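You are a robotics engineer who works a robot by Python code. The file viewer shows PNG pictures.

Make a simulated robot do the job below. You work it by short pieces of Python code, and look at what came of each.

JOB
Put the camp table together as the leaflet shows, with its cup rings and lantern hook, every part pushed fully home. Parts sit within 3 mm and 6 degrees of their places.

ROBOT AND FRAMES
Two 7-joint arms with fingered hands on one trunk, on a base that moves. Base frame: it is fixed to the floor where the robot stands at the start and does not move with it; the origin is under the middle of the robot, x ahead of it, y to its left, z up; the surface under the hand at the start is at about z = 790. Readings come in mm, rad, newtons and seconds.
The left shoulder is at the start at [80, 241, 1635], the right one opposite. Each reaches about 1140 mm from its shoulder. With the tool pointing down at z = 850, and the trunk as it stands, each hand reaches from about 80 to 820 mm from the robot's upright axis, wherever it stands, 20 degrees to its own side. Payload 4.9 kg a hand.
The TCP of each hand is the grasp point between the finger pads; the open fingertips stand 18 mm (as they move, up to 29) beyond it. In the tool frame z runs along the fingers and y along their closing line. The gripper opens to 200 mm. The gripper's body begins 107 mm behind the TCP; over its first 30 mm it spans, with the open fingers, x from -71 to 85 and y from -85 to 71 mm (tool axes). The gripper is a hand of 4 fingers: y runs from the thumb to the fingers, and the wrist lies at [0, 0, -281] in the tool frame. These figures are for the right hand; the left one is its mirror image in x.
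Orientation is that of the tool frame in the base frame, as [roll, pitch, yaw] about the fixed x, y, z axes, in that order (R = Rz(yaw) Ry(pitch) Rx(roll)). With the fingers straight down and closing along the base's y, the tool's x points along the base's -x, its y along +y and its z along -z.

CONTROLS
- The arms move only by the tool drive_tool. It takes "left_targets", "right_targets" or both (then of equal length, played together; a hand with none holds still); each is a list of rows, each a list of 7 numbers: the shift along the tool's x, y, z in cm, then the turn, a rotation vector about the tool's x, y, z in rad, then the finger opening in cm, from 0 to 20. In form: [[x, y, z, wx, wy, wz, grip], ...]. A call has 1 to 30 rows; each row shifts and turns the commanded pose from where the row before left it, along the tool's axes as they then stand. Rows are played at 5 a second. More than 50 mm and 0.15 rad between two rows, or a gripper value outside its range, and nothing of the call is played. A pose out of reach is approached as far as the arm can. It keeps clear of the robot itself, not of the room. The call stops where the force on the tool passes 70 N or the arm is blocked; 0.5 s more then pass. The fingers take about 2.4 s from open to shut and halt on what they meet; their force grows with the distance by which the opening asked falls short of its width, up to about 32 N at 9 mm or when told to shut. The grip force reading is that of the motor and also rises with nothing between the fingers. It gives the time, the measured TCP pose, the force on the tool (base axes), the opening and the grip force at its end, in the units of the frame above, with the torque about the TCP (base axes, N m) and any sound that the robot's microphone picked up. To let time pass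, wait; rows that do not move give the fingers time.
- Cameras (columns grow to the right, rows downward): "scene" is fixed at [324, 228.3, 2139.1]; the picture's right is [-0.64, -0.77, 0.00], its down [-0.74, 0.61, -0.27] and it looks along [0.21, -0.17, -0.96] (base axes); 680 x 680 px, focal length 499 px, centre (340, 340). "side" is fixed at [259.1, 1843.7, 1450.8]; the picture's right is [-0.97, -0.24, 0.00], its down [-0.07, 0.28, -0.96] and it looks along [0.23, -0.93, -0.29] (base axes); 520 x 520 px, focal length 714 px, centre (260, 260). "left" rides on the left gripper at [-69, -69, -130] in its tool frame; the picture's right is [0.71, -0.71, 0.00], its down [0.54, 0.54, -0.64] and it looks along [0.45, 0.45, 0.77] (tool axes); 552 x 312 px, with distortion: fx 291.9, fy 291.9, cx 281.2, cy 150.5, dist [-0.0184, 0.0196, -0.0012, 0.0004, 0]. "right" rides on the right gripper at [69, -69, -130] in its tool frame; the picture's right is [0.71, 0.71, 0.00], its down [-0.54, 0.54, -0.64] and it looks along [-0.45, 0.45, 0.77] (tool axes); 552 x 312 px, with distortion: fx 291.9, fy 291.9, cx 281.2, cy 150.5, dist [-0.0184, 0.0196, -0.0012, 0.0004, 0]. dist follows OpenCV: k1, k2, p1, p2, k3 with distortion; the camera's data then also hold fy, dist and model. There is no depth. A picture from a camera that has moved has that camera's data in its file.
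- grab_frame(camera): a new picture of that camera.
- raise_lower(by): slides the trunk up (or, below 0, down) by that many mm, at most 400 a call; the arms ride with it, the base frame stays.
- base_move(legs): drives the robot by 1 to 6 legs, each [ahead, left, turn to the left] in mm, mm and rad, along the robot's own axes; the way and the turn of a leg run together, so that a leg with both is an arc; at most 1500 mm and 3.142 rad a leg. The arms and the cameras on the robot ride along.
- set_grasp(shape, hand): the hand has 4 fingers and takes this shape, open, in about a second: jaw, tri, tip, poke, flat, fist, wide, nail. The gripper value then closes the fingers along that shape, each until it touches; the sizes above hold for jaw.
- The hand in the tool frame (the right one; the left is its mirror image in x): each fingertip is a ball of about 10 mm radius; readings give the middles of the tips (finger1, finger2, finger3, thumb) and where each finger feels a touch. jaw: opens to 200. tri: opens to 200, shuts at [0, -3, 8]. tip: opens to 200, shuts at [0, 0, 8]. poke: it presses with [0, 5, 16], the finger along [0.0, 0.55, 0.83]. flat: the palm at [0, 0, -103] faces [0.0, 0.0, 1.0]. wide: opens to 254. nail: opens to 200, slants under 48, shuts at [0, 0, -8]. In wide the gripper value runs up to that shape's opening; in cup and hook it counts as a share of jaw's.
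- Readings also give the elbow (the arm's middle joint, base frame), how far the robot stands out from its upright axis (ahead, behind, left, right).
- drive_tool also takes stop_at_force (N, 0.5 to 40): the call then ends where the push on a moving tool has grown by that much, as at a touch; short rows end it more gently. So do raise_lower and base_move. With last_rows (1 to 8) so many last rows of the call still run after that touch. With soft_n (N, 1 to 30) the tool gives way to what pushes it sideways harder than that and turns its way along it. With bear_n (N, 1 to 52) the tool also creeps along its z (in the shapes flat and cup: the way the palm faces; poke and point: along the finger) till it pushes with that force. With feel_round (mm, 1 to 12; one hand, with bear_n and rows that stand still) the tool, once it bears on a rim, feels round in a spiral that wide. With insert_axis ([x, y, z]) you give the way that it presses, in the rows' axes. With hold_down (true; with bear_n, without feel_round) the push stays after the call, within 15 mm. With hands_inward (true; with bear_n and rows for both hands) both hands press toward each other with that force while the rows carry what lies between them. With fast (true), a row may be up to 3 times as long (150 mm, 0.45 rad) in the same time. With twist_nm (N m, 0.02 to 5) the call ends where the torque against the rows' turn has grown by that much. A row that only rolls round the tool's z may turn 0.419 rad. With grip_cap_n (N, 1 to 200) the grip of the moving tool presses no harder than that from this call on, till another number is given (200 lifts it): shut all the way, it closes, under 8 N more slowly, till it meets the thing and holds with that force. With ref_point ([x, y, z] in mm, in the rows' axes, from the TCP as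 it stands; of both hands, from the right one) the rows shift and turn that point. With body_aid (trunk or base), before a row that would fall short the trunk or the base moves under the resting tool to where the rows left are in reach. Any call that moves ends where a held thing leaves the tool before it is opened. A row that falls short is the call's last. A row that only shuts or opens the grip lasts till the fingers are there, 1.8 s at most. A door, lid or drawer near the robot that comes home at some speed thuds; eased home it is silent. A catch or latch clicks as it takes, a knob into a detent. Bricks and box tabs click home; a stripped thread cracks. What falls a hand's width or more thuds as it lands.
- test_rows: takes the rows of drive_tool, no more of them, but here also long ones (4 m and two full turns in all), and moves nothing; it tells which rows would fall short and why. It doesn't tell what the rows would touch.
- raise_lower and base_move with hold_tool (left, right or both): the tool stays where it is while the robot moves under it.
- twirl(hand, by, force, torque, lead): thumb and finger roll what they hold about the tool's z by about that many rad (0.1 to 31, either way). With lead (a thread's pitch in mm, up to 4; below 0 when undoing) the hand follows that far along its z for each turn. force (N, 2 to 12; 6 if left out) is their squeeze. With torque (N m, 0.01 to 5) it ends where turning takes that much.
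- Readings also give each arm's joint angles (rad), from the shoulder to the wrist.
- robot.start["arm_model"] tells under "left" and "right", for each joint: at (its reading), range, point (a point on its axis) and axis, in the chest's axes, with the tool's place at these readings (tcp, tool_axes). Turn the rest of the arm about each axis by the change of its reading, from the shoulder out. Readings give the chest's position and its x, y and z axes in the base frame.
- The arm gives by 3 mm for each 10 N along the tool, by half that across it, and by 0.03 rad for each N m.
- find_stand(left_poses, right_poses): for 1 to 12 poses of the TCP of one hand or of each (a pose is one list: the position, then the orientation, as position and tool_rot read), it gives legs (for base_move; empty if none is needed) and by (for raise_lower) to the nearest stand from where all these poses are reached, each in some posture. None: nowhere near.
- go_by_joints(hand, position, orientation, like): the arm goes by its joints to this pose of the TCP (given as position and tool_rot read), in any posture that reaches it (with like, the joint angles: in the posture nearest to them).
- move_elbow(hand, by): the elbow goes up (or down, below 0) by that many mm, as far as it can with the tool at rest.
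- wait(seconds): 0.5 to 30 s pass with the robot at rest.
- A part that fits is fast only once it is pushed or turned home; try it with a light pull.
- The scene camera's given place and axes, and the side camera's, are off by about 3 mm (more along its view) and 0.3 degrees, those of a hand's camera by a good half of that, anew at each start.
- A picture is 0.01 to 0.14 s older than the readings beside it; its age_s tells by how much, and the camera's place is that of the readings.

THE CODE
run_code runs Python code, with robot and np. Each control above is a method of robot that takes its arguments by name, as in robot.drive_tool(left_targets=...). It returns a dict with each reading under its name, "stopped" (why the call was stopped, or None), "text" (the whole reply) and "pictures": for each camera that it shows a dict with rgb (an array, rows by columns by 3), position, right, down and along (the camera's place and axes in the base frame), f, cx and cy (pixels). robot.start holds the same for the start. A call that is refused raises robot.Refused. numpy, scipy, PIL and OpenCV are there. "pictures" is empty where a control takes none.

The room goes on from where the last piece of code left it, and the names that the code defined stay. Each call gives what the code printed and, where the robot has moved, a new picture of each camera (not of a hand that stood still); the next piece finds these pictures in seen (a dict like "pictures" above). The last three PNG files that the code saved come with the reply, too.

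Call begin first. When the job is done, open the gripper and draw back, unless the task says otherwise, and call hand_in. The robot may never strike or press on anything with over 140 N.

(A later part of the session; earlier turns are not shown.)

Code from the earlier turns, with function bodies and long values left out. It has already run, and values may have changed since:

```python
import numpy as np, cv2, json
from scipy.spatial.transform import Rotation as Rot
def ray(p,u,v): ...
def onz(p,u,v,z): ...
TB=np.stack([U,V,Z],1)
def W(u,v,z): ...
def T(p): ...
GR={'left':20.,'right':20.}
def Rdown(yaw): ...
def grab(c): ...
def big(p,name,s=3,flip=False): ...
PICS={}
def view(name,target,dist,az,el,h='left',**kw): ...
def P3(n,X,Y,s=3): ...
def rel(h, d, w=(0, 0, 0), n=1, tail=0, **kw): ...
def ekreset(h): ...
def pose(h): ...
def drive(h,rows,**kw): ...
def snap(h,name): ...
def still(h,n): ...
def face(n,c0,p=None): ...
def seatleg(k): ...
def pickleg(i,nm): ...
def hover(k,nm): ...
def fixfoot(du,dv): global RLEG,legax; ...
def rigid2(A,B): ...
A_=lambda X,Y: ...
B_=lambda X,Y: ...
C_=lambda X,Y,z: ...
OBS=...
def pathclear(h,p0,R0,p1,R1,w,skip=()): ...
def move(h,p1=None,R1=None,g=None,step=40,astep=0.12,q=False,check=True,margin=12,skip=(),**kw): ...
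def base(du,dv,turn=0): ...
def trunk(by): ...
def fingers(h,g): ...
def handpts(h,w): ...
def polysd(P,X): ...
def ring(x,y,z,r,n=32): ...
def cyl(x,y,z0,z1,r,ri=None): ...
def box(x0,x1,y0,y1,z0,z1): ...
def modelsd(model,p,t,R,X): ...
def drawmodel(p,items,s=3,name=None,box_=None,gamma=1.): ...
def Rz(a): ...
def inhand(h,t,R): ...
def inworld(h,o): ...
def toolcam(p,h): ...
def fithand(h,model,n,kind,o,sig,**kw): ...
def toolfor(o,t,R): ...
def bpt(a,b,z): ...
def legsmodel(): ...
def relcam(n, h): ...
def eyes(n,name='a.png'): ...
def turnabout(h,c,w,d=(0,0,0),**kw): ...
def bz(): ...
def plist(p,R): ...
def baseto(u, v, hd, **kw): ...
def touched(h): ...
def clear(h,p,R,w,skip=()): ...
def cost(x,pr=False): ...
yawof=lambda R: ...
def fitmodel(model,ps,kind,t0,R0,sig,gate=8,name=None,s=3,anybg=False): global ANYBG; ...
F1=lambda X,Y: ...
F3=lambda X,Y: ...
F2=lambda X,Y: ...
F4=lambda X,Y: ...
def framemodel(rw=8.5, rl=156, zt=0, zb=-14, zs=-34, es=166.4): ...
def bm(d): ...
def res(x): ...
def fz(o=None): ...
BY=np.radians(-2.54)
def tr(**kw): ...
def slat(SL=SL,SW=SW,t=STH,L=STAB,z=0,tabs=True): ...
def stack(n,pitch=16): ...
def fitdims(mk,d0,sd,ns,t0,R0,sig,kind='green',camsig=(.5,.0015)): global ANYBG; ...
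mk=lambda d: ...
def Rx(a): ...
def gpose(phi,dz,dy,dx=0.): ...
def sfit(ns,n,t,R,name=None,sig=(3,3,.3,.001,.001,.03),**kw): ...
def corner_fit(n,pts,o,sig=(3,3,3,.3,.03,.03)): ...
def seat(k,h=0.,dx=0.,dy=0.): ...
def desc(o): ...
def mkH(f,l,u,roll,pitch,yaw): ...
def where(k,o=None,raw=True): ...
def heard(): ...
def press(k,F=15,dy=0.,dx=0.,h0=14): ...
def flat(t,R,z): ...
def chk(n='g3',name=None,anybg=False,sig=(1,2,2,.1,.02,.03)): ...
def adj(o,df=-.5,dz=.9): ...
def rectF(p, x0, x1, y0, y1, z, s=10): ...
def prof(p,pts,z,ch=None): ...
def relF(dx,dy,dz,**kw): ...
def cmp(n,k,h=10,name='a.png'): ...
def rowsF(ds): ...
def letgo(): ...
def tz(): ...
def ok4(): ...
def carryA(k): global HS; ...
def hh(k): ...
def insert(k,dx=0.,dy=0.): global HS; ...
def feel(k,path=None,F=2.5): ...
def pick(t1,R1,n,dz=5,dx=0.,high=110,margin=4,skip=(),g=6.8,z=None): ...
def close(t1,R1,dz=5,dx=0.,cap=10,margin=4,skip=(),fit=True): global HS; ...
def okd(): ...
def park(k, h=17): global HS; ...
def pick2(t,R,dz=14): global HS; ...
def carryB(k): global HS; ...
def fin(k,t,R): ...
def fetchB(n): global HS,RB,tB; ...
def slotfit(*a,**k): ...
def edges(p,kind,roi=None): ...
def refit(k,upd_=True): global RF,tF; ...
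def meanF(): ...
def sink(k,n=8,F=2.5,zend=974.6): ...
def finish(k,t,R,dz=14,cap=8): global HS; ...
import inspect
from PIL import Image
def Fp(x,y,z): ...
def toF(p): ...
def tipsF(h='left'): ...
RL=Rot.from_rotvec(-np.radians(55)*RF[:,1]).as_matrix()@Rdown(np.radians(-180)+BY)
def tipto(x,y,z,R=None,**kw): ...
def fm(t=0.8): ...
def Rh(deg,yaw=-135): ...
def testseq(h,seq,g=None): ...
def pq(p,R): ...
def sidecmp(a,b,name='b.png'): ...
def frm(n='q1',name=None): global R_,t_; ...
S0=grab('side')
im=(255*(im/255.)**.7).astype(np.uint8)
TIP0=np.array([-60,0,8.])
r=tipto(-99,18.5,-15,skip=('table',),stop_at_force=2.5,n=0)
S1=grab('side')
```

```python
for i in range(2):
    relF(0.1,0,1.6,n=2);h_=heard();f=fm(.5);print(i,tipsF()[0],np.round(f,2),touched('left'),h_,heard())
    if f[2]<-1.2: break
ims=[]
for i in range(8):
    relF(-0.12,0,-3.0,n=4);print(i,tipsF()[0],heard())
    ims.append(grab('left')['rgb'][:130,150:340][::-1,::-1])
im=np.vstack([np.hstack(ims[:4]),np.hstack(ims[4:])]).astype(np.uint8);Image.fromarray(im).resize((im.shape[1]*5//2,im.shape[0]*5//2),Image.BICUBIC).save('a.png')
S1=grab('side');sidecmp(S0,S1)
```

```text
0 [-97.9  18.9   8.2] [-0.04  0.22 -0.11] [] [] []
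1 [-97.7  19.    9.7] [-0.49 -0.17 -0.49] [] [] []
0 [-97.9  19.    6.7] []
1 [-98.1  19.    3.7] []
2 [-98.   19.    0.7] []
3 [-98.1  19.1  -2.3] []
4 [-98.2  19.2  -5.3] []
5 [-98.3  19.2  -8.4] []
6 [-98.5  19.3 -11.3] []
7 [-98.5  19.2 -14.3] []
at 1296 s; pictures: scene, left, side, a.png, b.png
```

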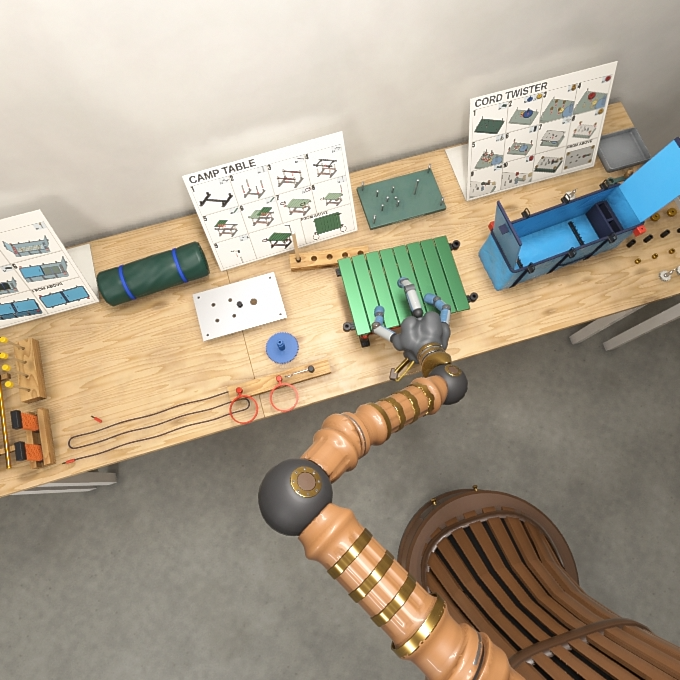

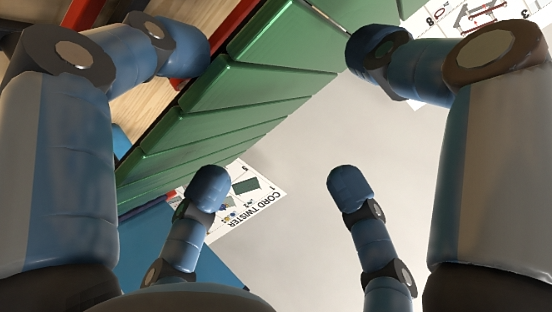

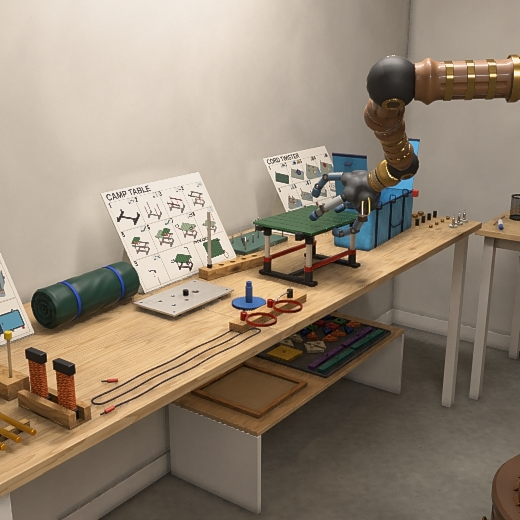

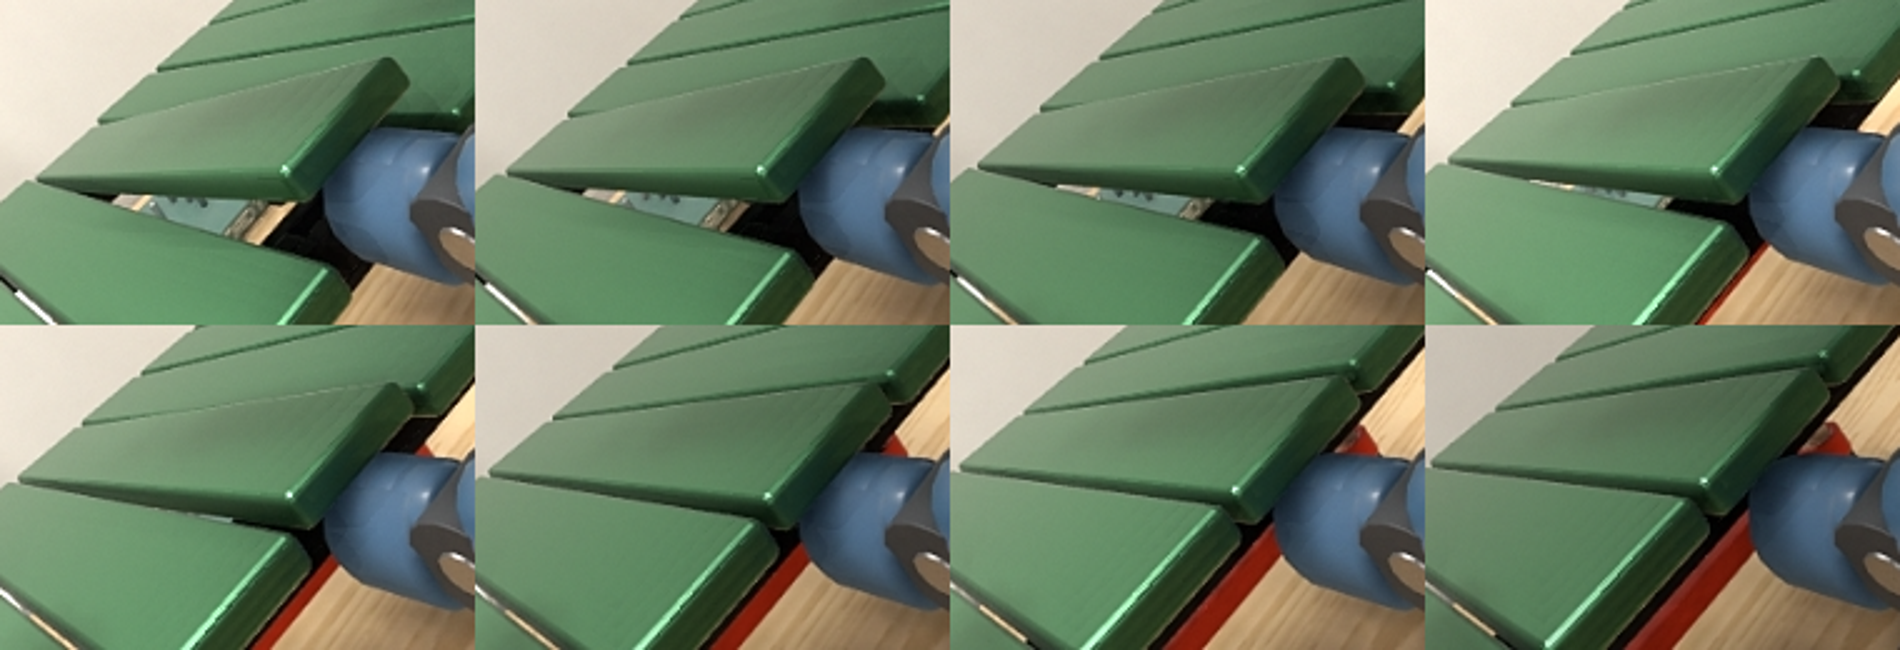

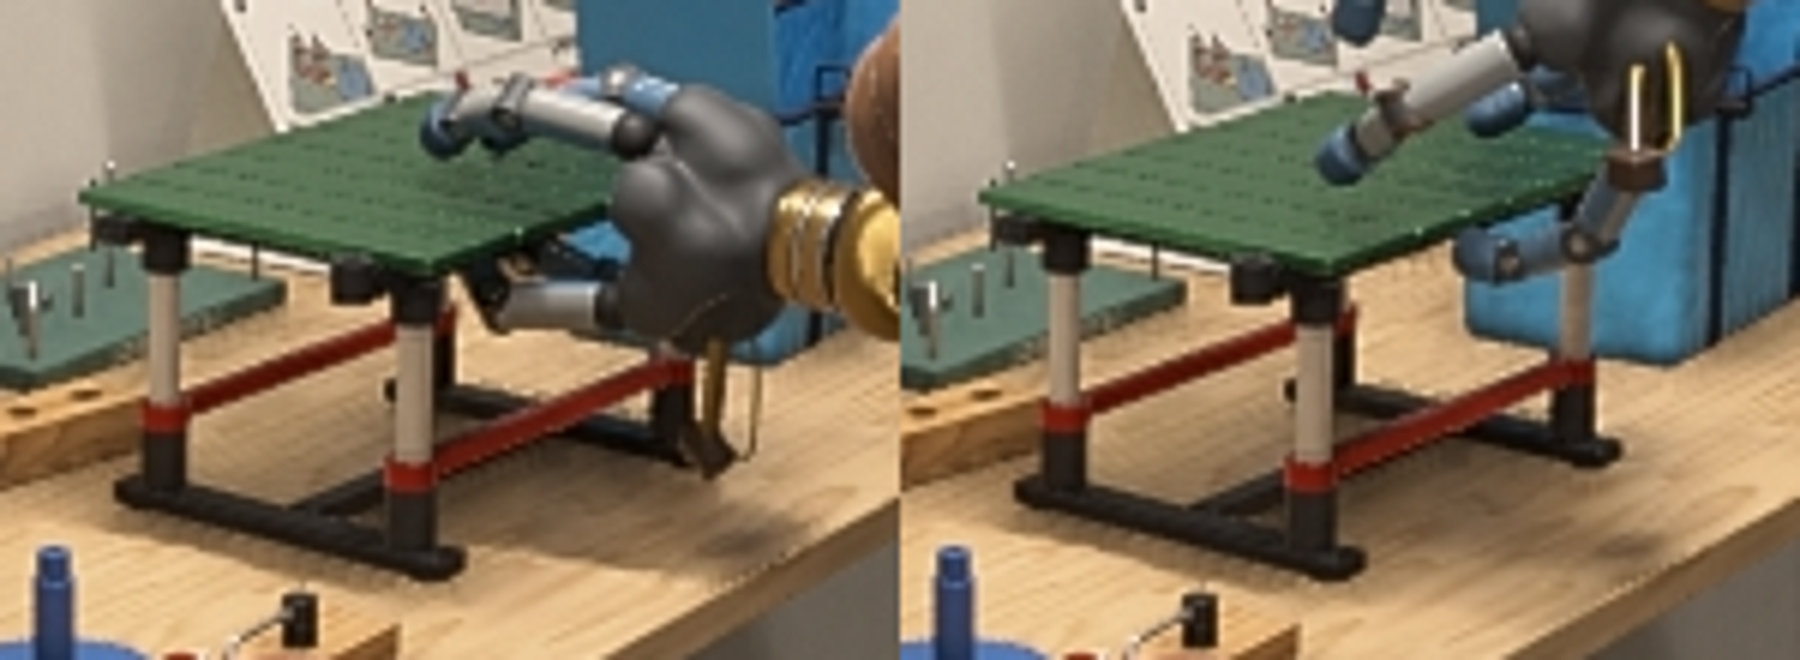

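```python
relF(-60,0,-2,n=3);ekreset('left')
move('left',Fp(-170,18,130),q=True,skip=('table',))
move('left',Fp(-100,18,110),Rdown(np.radians(-135)+BY),q=True)
fingers('left',.4)
baseto(-60,100,0,hold_tool='left')
print(press(3,F=7)); rel('left',(0,0,30),n=3); ekreset('left');print(heard())
```

```text
base uv [-61.62  96.83] -0.17188733853924712 None
left t 1312.1 uvz [621.6   59.91 987.5 ] est [621.68  61.21 987.51] zax [-0.003, -0.001, -1.0] yaw -137.8 F [ 0.47 -0.35 -0.2 ] M [-0.02 -0.03  0.02] w 3.9 gf 0.0  
press 3 touch 2.3 end 1.4 ['heard: snap'] [] [0.45 0.73 6.1 ] [[-12.2, -0.1, 8.1], [0.3, 13.4, 7.8], [12.2, -0.1, 8.1], [0.5, -11.9, 7.5]]
['heard: snap']
[]
at 1317 s; pictures: scene, right, left, side
```

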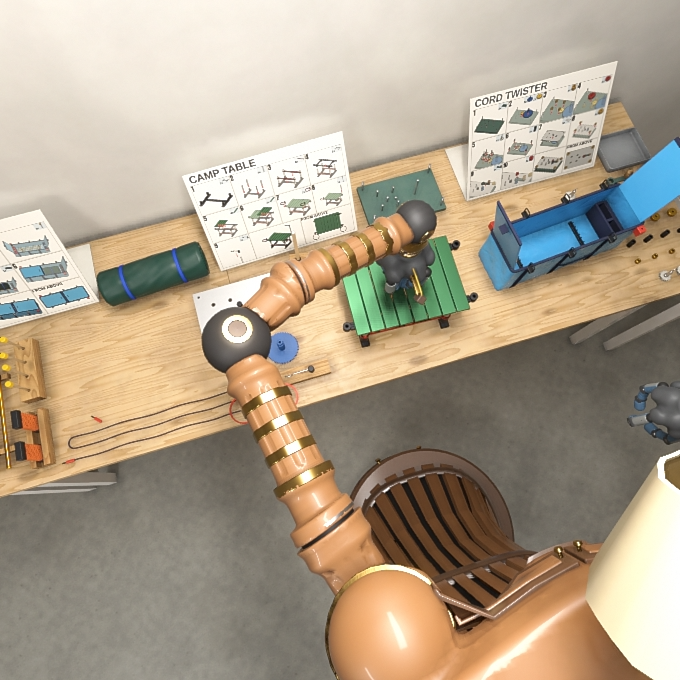

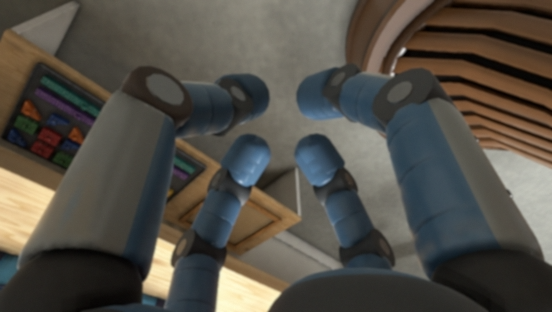

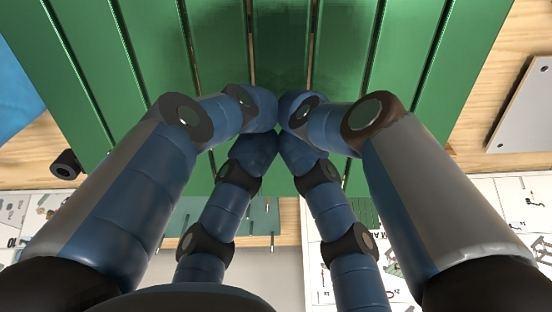

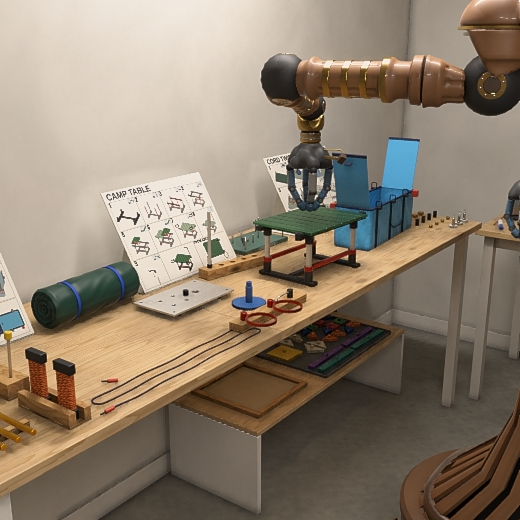

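```python
trunk(140)
baseto(60,250,0)
move('left',W(520,420,1100),Rdown(np.radians(-135)),q=True)
fingers('left',15)
for n,tg,d,az,el in (('k0',(490,420,820),230,0,80),('k1',(500,420,820),240,0,40),('k2',(490,525,820),230,0,80)):
    view(n,tg,d,az,el);print(T(pose('left')[0]))
    big(PICS[n],n+'.png',3,flip=False)
```

```text
trunk [-18.6, 107.2, 1511.3] None
base uv [ 59.35 248.74] -0.458366236104659 None
[471.34 419.47 883.59]
[434.21 419.63 863.24]
[468.74 524.76 886.33]
at 1338 s; pictures: scene, right, left, side, k0.png, k1.png, k2.png
```

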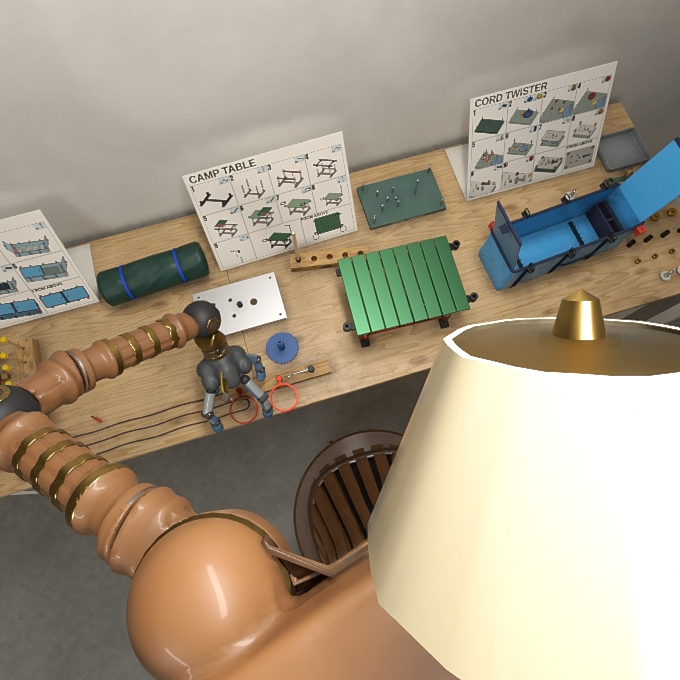

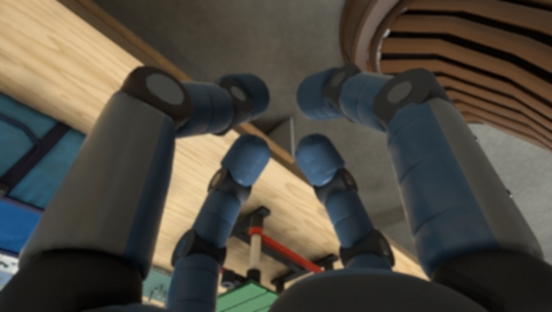

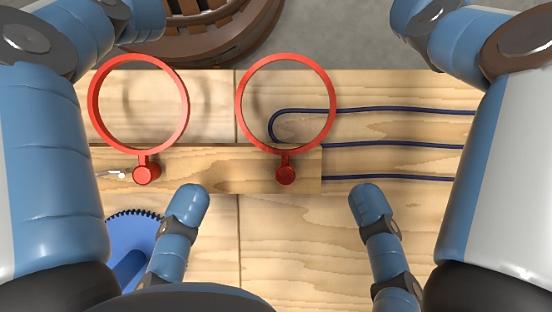

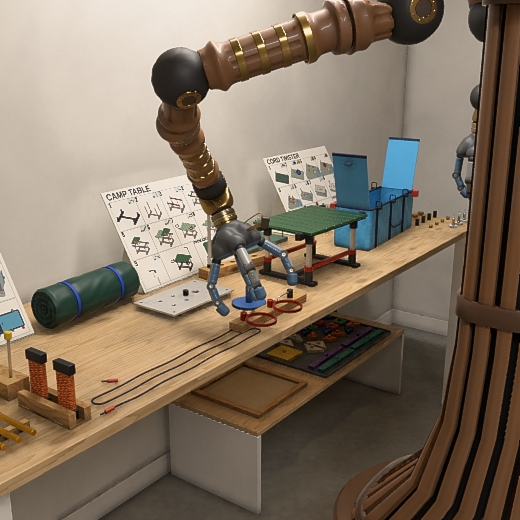

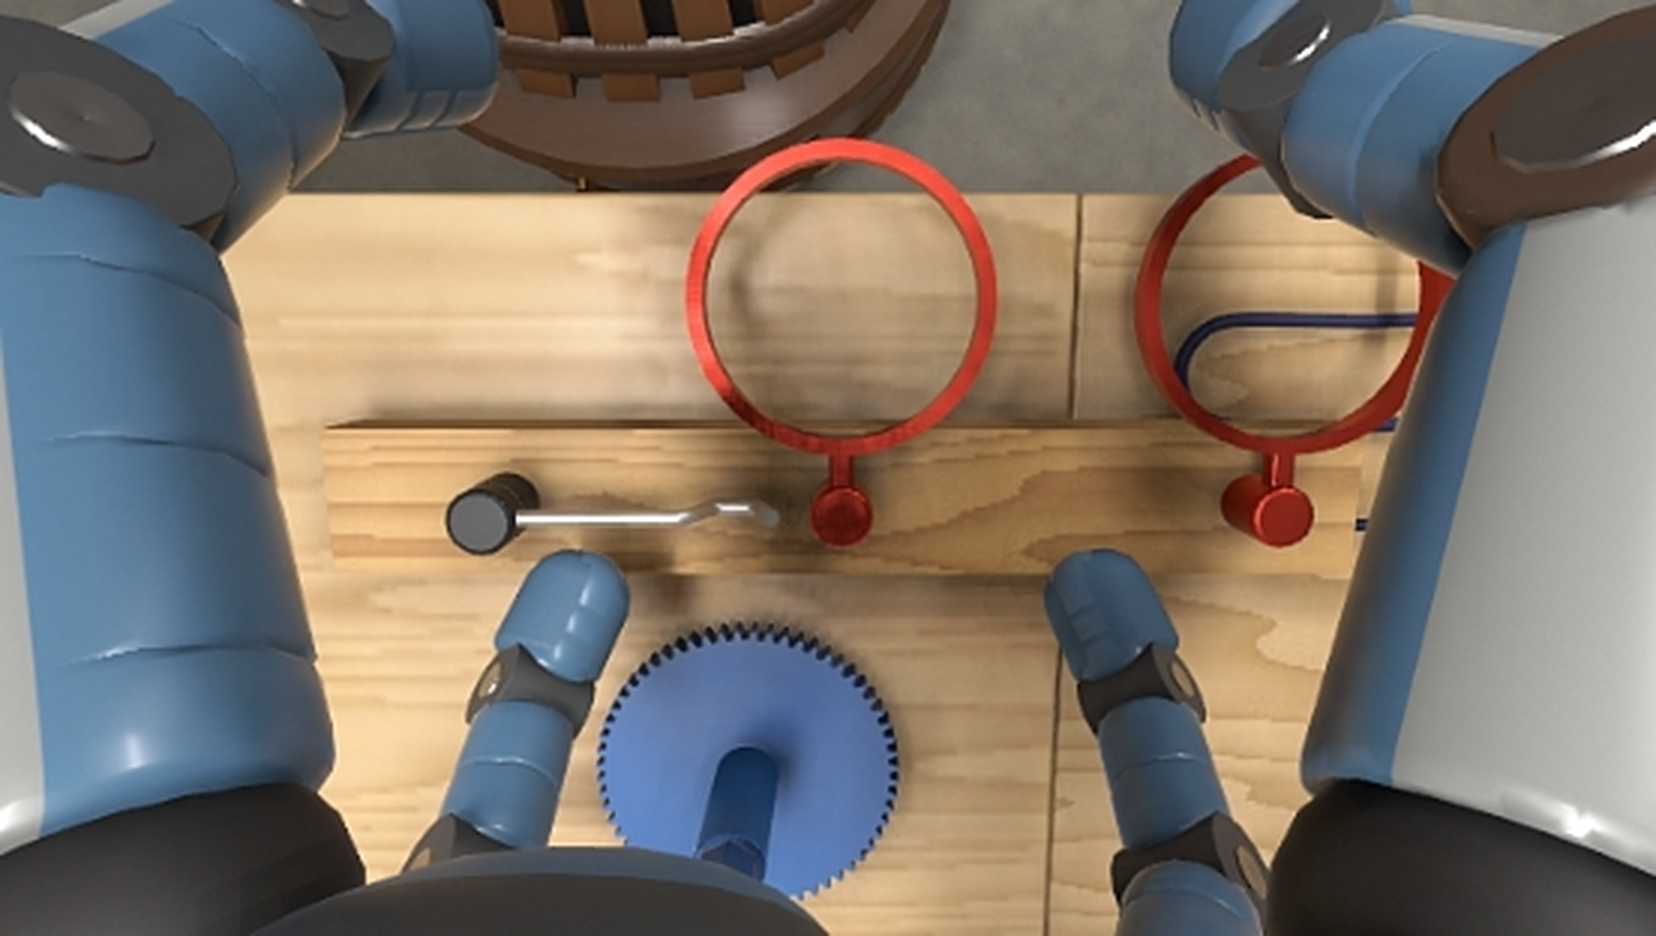

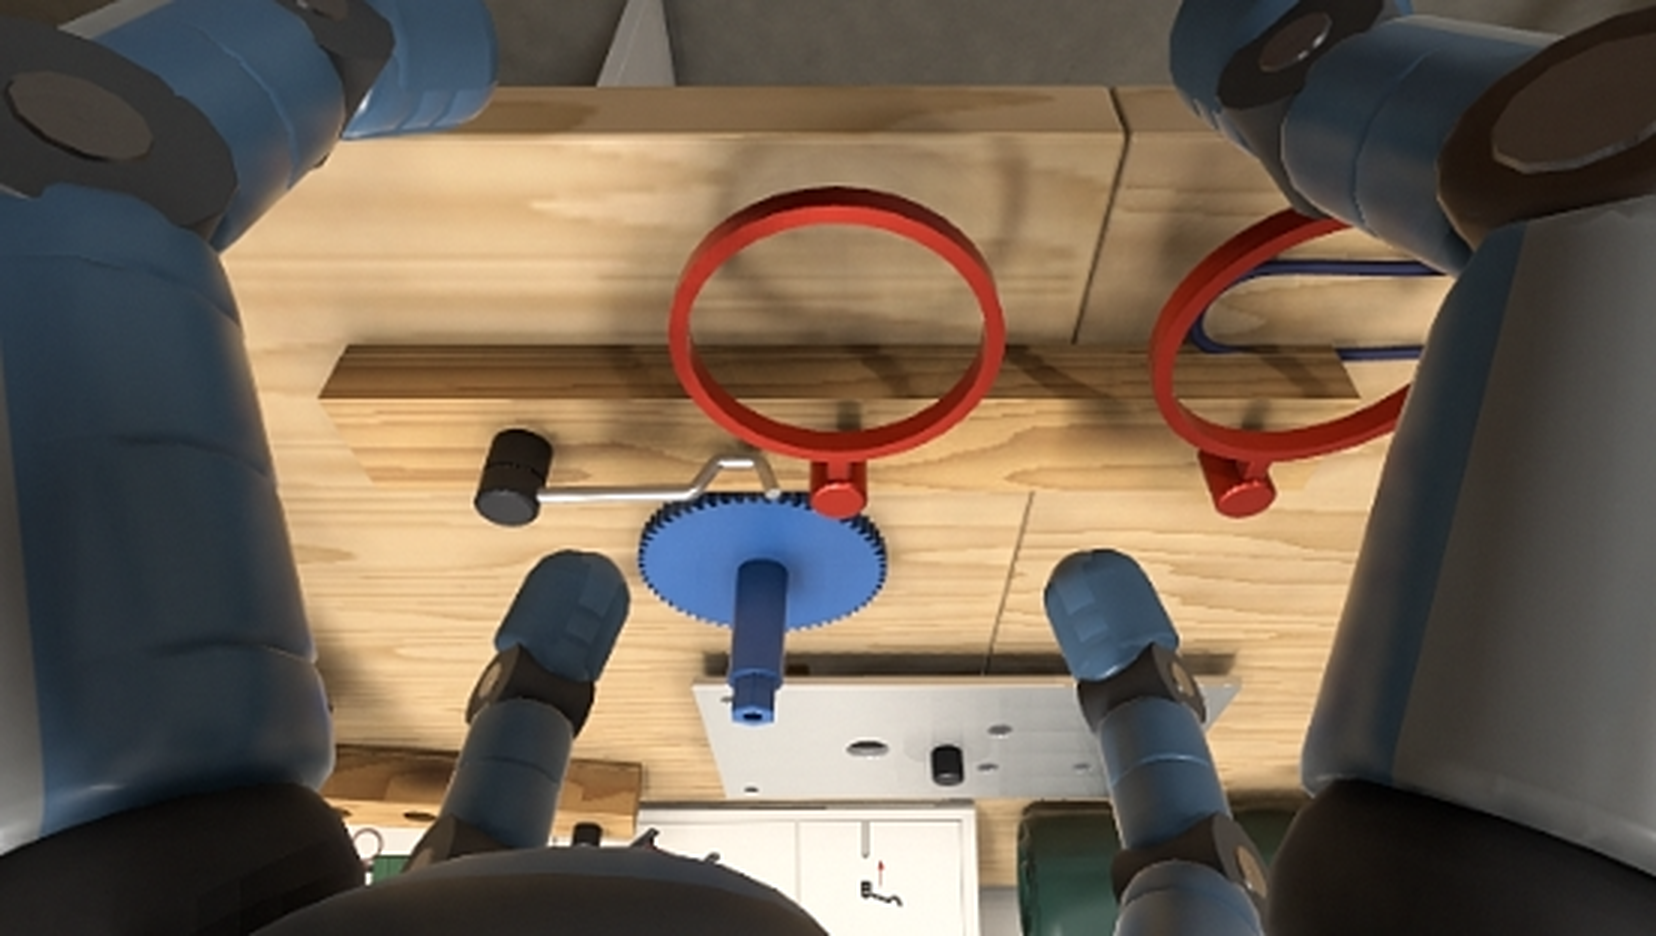

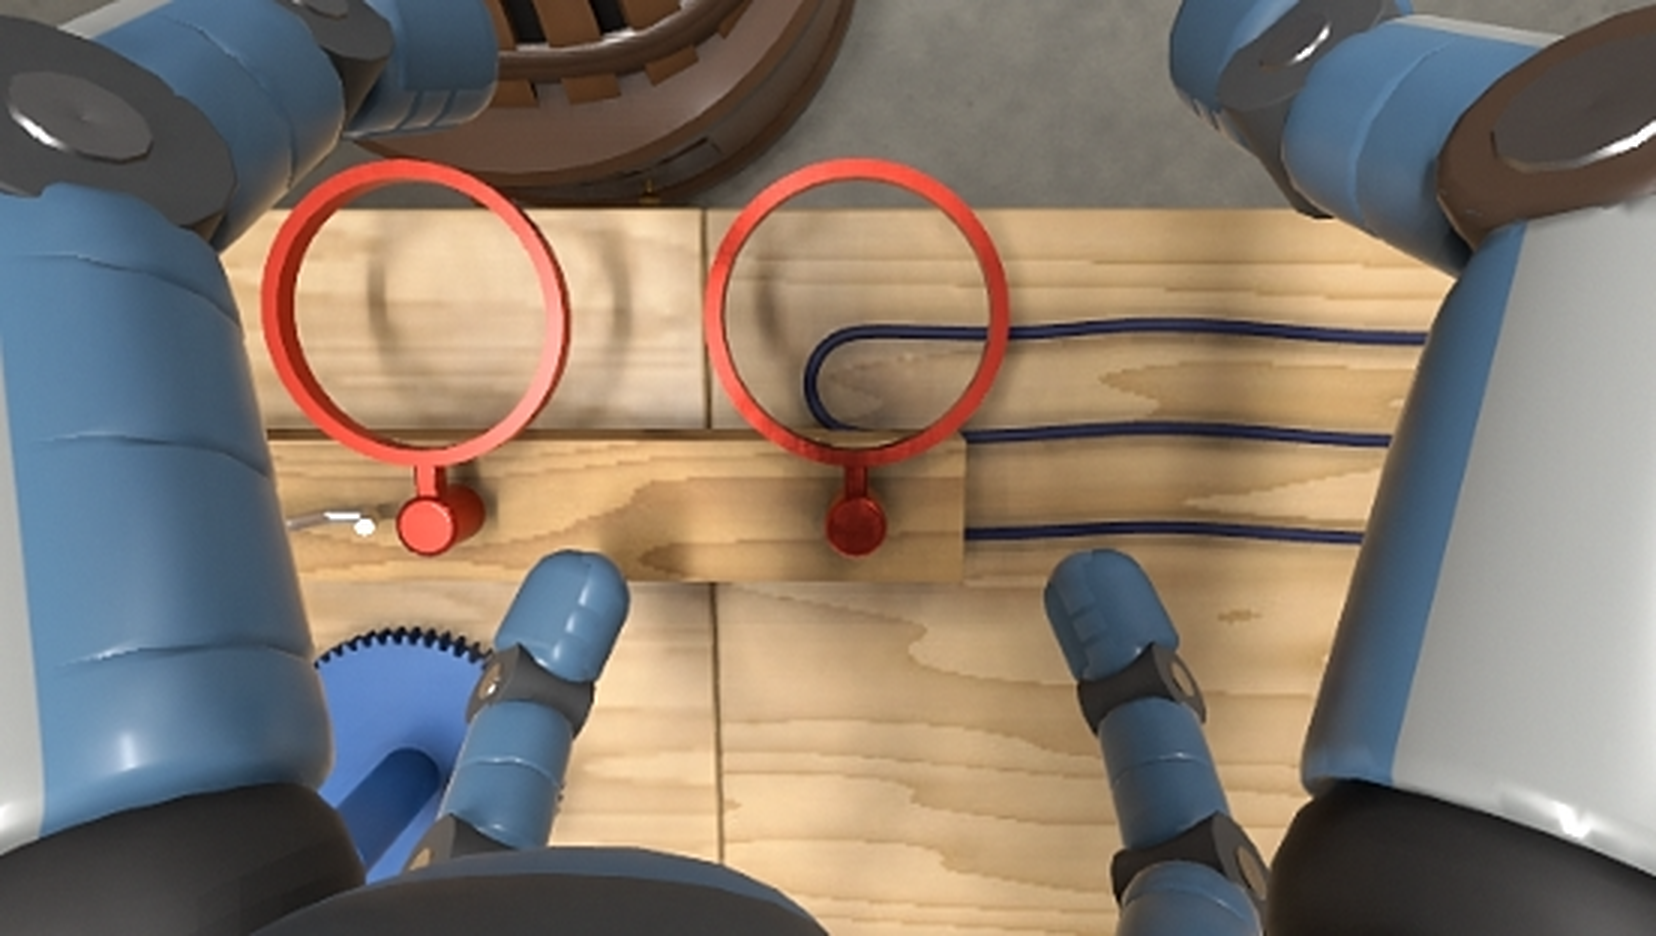

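```python
print('gear',T(onz(*P3('k0',748,765),800)) if True else 0)
gc=T(onz(*P3('k0',748,765),800))
o_,d_=ray(*P3('k1',752,716)) if isinstance(ray(*P3('k1',752,716)),tuple) else (PICS['k1']['position'],ray(*P3('k1',752,716)))
o_,d_=T(o_),T(d_);s_=(gc[0]-o_[0])/d_[0];print('shaft top',o_+s_*d_)
print('head R',tr(k0=(841,515),k1=(839,496),k2=(425,527)))
print('head L',tr(k0=(1283,515),k1=(1246,496),k2=(855,527)))
print('hook cap',tr(k0=(480,520),k1=(506,504)))
print('hook tip',tr(k0=(769,518),k1=(772,494),k2=(365,526)))
print('bar',tr(k0=(327,428),k1=(319,398)),tr(k0=(331,571),k1=(372,482)))
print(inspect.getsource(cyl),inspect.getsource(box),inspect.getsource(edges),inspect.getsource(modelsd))
```

```text
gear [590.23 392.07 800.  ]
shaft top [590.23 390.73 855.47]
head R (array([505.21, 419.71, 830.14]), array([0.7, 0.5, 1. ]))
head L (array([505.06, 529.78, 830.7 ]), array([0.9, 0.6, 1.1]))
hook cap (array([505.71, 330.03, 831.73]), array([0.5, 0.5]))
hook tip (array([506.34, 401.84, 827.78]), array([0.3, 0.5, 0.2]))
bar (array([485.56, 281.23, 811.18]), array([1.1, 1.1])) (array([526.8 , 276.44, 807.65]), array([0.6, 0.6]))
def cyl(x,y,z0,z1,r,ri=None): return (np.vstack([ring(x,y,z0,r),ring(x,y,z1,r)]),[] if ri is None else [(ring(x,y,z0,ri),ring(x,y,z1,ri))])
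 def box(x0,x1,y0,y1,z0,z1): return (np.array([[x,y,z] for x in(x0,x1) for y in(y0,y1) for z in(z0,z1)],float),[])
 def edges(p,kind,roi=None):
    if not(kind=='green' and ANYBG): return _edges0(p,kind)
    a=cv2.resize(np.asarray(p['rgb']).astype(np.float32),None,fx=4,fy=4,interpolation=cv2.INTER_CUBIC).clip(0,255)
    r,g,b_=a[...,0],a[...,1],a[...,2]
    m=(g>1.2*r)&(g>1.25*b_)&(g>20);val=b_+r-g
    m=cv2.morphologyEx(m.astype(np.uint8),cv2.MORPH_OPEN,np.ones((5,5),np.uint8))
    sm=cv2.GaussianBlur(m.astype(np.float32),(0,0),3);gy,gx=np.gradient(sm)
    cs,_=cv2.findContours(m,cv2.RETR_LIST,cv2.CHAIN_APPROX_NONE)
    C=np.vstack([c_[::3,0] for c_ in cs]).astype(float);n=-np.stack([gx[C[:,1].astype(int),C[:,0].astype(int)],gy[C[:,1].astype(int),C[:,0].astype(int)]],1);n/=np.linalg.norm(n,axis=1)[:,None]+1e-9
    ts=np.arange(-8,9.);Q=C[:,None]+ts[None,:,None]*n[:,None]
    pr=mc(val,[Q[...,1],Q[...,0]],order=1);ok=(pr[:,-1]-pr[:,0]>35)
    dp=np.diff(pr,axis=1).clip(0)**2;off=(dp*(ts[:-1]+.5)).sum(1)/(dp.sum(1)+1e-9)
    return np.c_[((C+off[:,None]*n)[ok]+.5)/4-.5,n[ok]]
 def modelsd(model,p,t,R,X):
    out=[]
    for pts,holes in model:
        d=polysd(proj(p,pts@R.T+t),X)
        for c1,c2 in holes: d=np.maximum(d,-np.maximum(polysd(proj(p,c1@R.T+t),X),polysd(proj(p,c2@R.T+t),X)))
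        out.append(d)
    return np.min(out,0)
at 1338 s; pictures: none, as the robot has not moved
```

```python
OBS['shaft']=((582,599),(382,400),858);OBS['gear']=((548,633),(349,434),803);OBS['holder']=((420,528),(275,572),833)
move('left',W(470,520,930),q=True)
view('k3',(490,475,820),270,0,22);big(PICS['k3'],'a.png',3,flip=True)
move('left',W(420,540,930),q=True)
view('k4',(480,525,820),260,-60,35);big(PICS['k4'],'b.png',3,flip=True)
def mkring(d):
    rh,hh_,xc,ro,ri,z0,z1,wn=d
    return [cyl(0,0,-hh_,0,rh),cyl(xc,0,z0,z1,ro,ri),box(xc+ro-1,0,-wn/2,wn/2,z0,z1)]
for c_ in((505.2,419.7,830.3),(505.1,529.8,830.5)):
    t,R,d=fitdims(mkring,(7.5,20,-53,38.5,34,-9,-1,5),(1,1,3,2,2,2,2,1),['k0','k1','k2','k3','k4'],W(*c_),TB,(1,1,.3,.03,.03,.05),kind='red');print(T(t),np.degrees(Rot.from_matrix(TB.T@R).as_rotvec()))
```

```text
Traceback (most recent call last):
  File "code187", line 2, in <module>
    move('left',W(470,520,930),q=True)
    ~~~~^^^^^^^^^^^^^^^^^^^^^^^^^^^^^^
  File "code37", line 32, in move
    if c_[0]<margin: raise RuntimeError('clearance %s'%(c_,))
                     ^^^^^^^^^^^^^^^^^^^^^^^^^^^^^^^^^^^^^^^^
RuntimeError: clearance (5.5, 'holder')
at 1338 s; pictures: none, as the robot has not moved
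```

```python
rel('left',(0,0,50),n=2)
view('k3',(490,475,822),280,0,24);big(PICS['k3'],'a.png',3,flip=True)
move('left',W(420,540,930),q=True)
view('k4',(480,525,822),270,-60,36);big(PICS['k4'],'b.png',3,flip=True)
def mkring(d):
    rh,hh_,xc,ro,ri,z0,z1,wn=d
    return [cyl(0,0,-hh_,0,rh),cyl(xc,0,z0,z1,ro,ri),box(xc+ro-1,0,-wn/2,wn/2,z0,z1)]
for c_ in((505.2,419.7,830.3),(505.1,529.8,830.5)):
    t,R,d=fitdims(mkring,(7.5,20,-53,38.5,34,-9,-1,5),(1,1,3,2,2,2,2,1),['k0','k1','k2','k3','k4'],W(*c_),TB,(1,1,.3,.03,.03,.05),kind='red');print(T(t),np.degrees(Rot.from_matrix(TB.T@R).as_rotvec()))
```

```text
Traceback (most recent call last):
  File "code188", line 2, in <module>
    view('k3',(490,475,822),280,0,24);big(PICS['k3'],'a.png',3,flip=True)
    ~~~~^^^^^^^^^^^^^^^^^^^^^^^^^^^^^
  File "code9", line 7, in view
    move(h,p,R,q=True,**kw);return snap(h,name)
    ~~~~^^^^^^^^^^^^^^^^^^^
  File "code37", line 34, in move
    if 'every row is in reach' not in t['text']: raise RuntimeError(t['text'])
                                                 ^^^^^^^^^^^^^^^^^^^^^^^^^^^^^
RuntimeError: left hand would fall short: row 6, 7 (row 6: joint 3 at its end (1 is at the shoulder); short by 12.0 mm and 0.087 rad; another posture of the arm reaches the last pose; with body_aid the robot looks for a place from which the rows are in reach)
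left fingertips at the last pose, as now bent (base frame): [[464.0, 256.0, 829.0], [563.0, 215.0, 881.0], [609.0, 324.0, 881.0], [510.0, 367.0, 828.0]]
at 1339 s; pictures: scene, left, side
```

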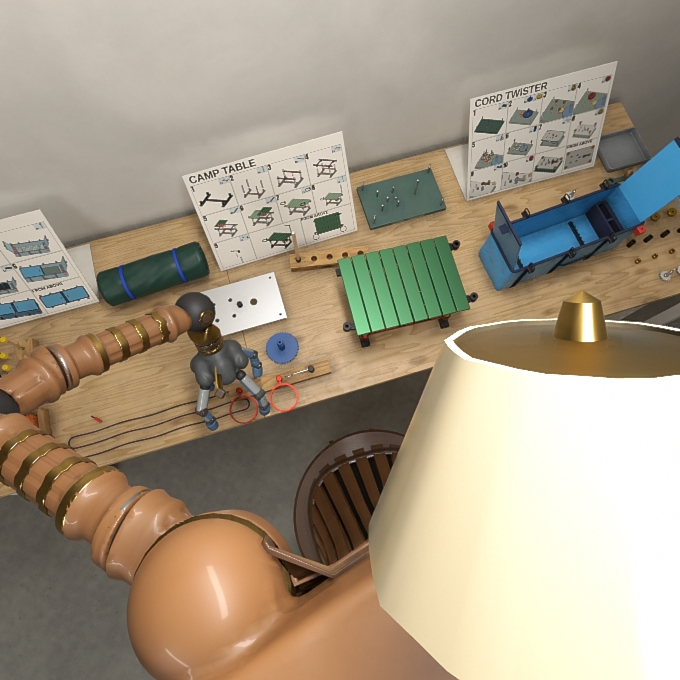

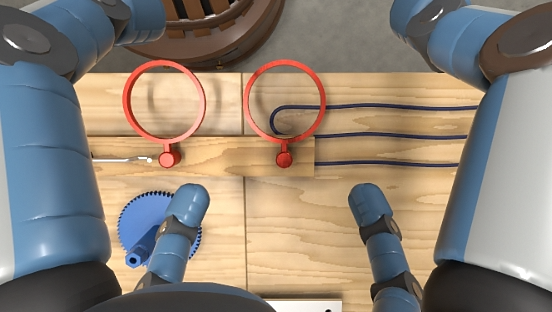

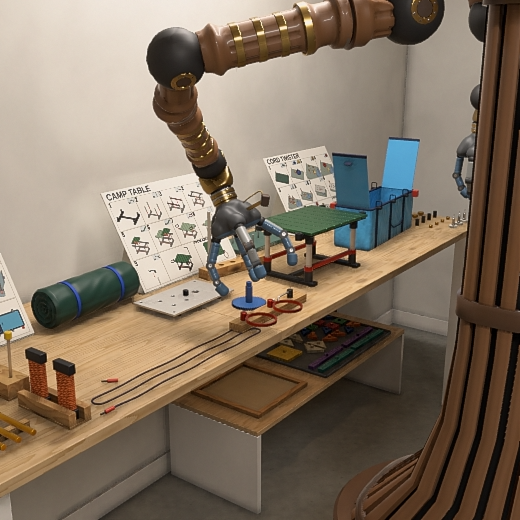

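```python
def mkring(d):
    rh,hh_,xc,ro,ri,z0,z1,wn=d
    return [cyl(0,0,-hh_,0,rh),cyl(xc,0,z0,z1,ro,ri),box(xc+ro-1,0,-wn/2,wn/2,z0,z1)]
move('left',W(470,600,950),Rdown(np.radians(-215)),q=True)
view('k4',(480,525,822),260,-85,38);big(PICS['k4'],'b.png',3,flip=True)
for c_ in((505.2,419.7,830.3),(505.1,529.8,830.5)):
    t,R,d=fitdims(mkring,(7.5,20,-53,38.5,34,-9,-1,5),(1,1,3,2,2,2,2,1),['k0','k1','k2','k4'],W(*c_),TB,(1,1,.3,.03,.03,.05),kind='red');print(T(t),np.degrees(Rot.from_matrix(TB.T@R).as_rotvec()))
drawmodel('k4',[(mkring(d),t,R)],6,'a.png',(170,70,400,230))
```

```text
n 1961 rms 0.26947320699509697 dims [  7.7   18.68 -52.91  37.56  33.64  -7.27  -0.42   5.43] [0.08 0.44 0.18 0.11 0.11 0.34 0.34 0.33]
[505.23 419.47 830.72] [ 0.15 -1.89 -0.03]
n 1891 rms 0.3259952799074047 dims [  7.74  18.4  -52.91  37.5   33.52  -7.19  -0.33   4.42] [0.07 0.34 0.17 0.1  0.1  0.21 0.21 0.31]
[505.31 529.38 831.  ] [ 0.45 -1.84 -0.2 ]
at 1344 s; pictures: scene, left, side, b.png, a.png
```

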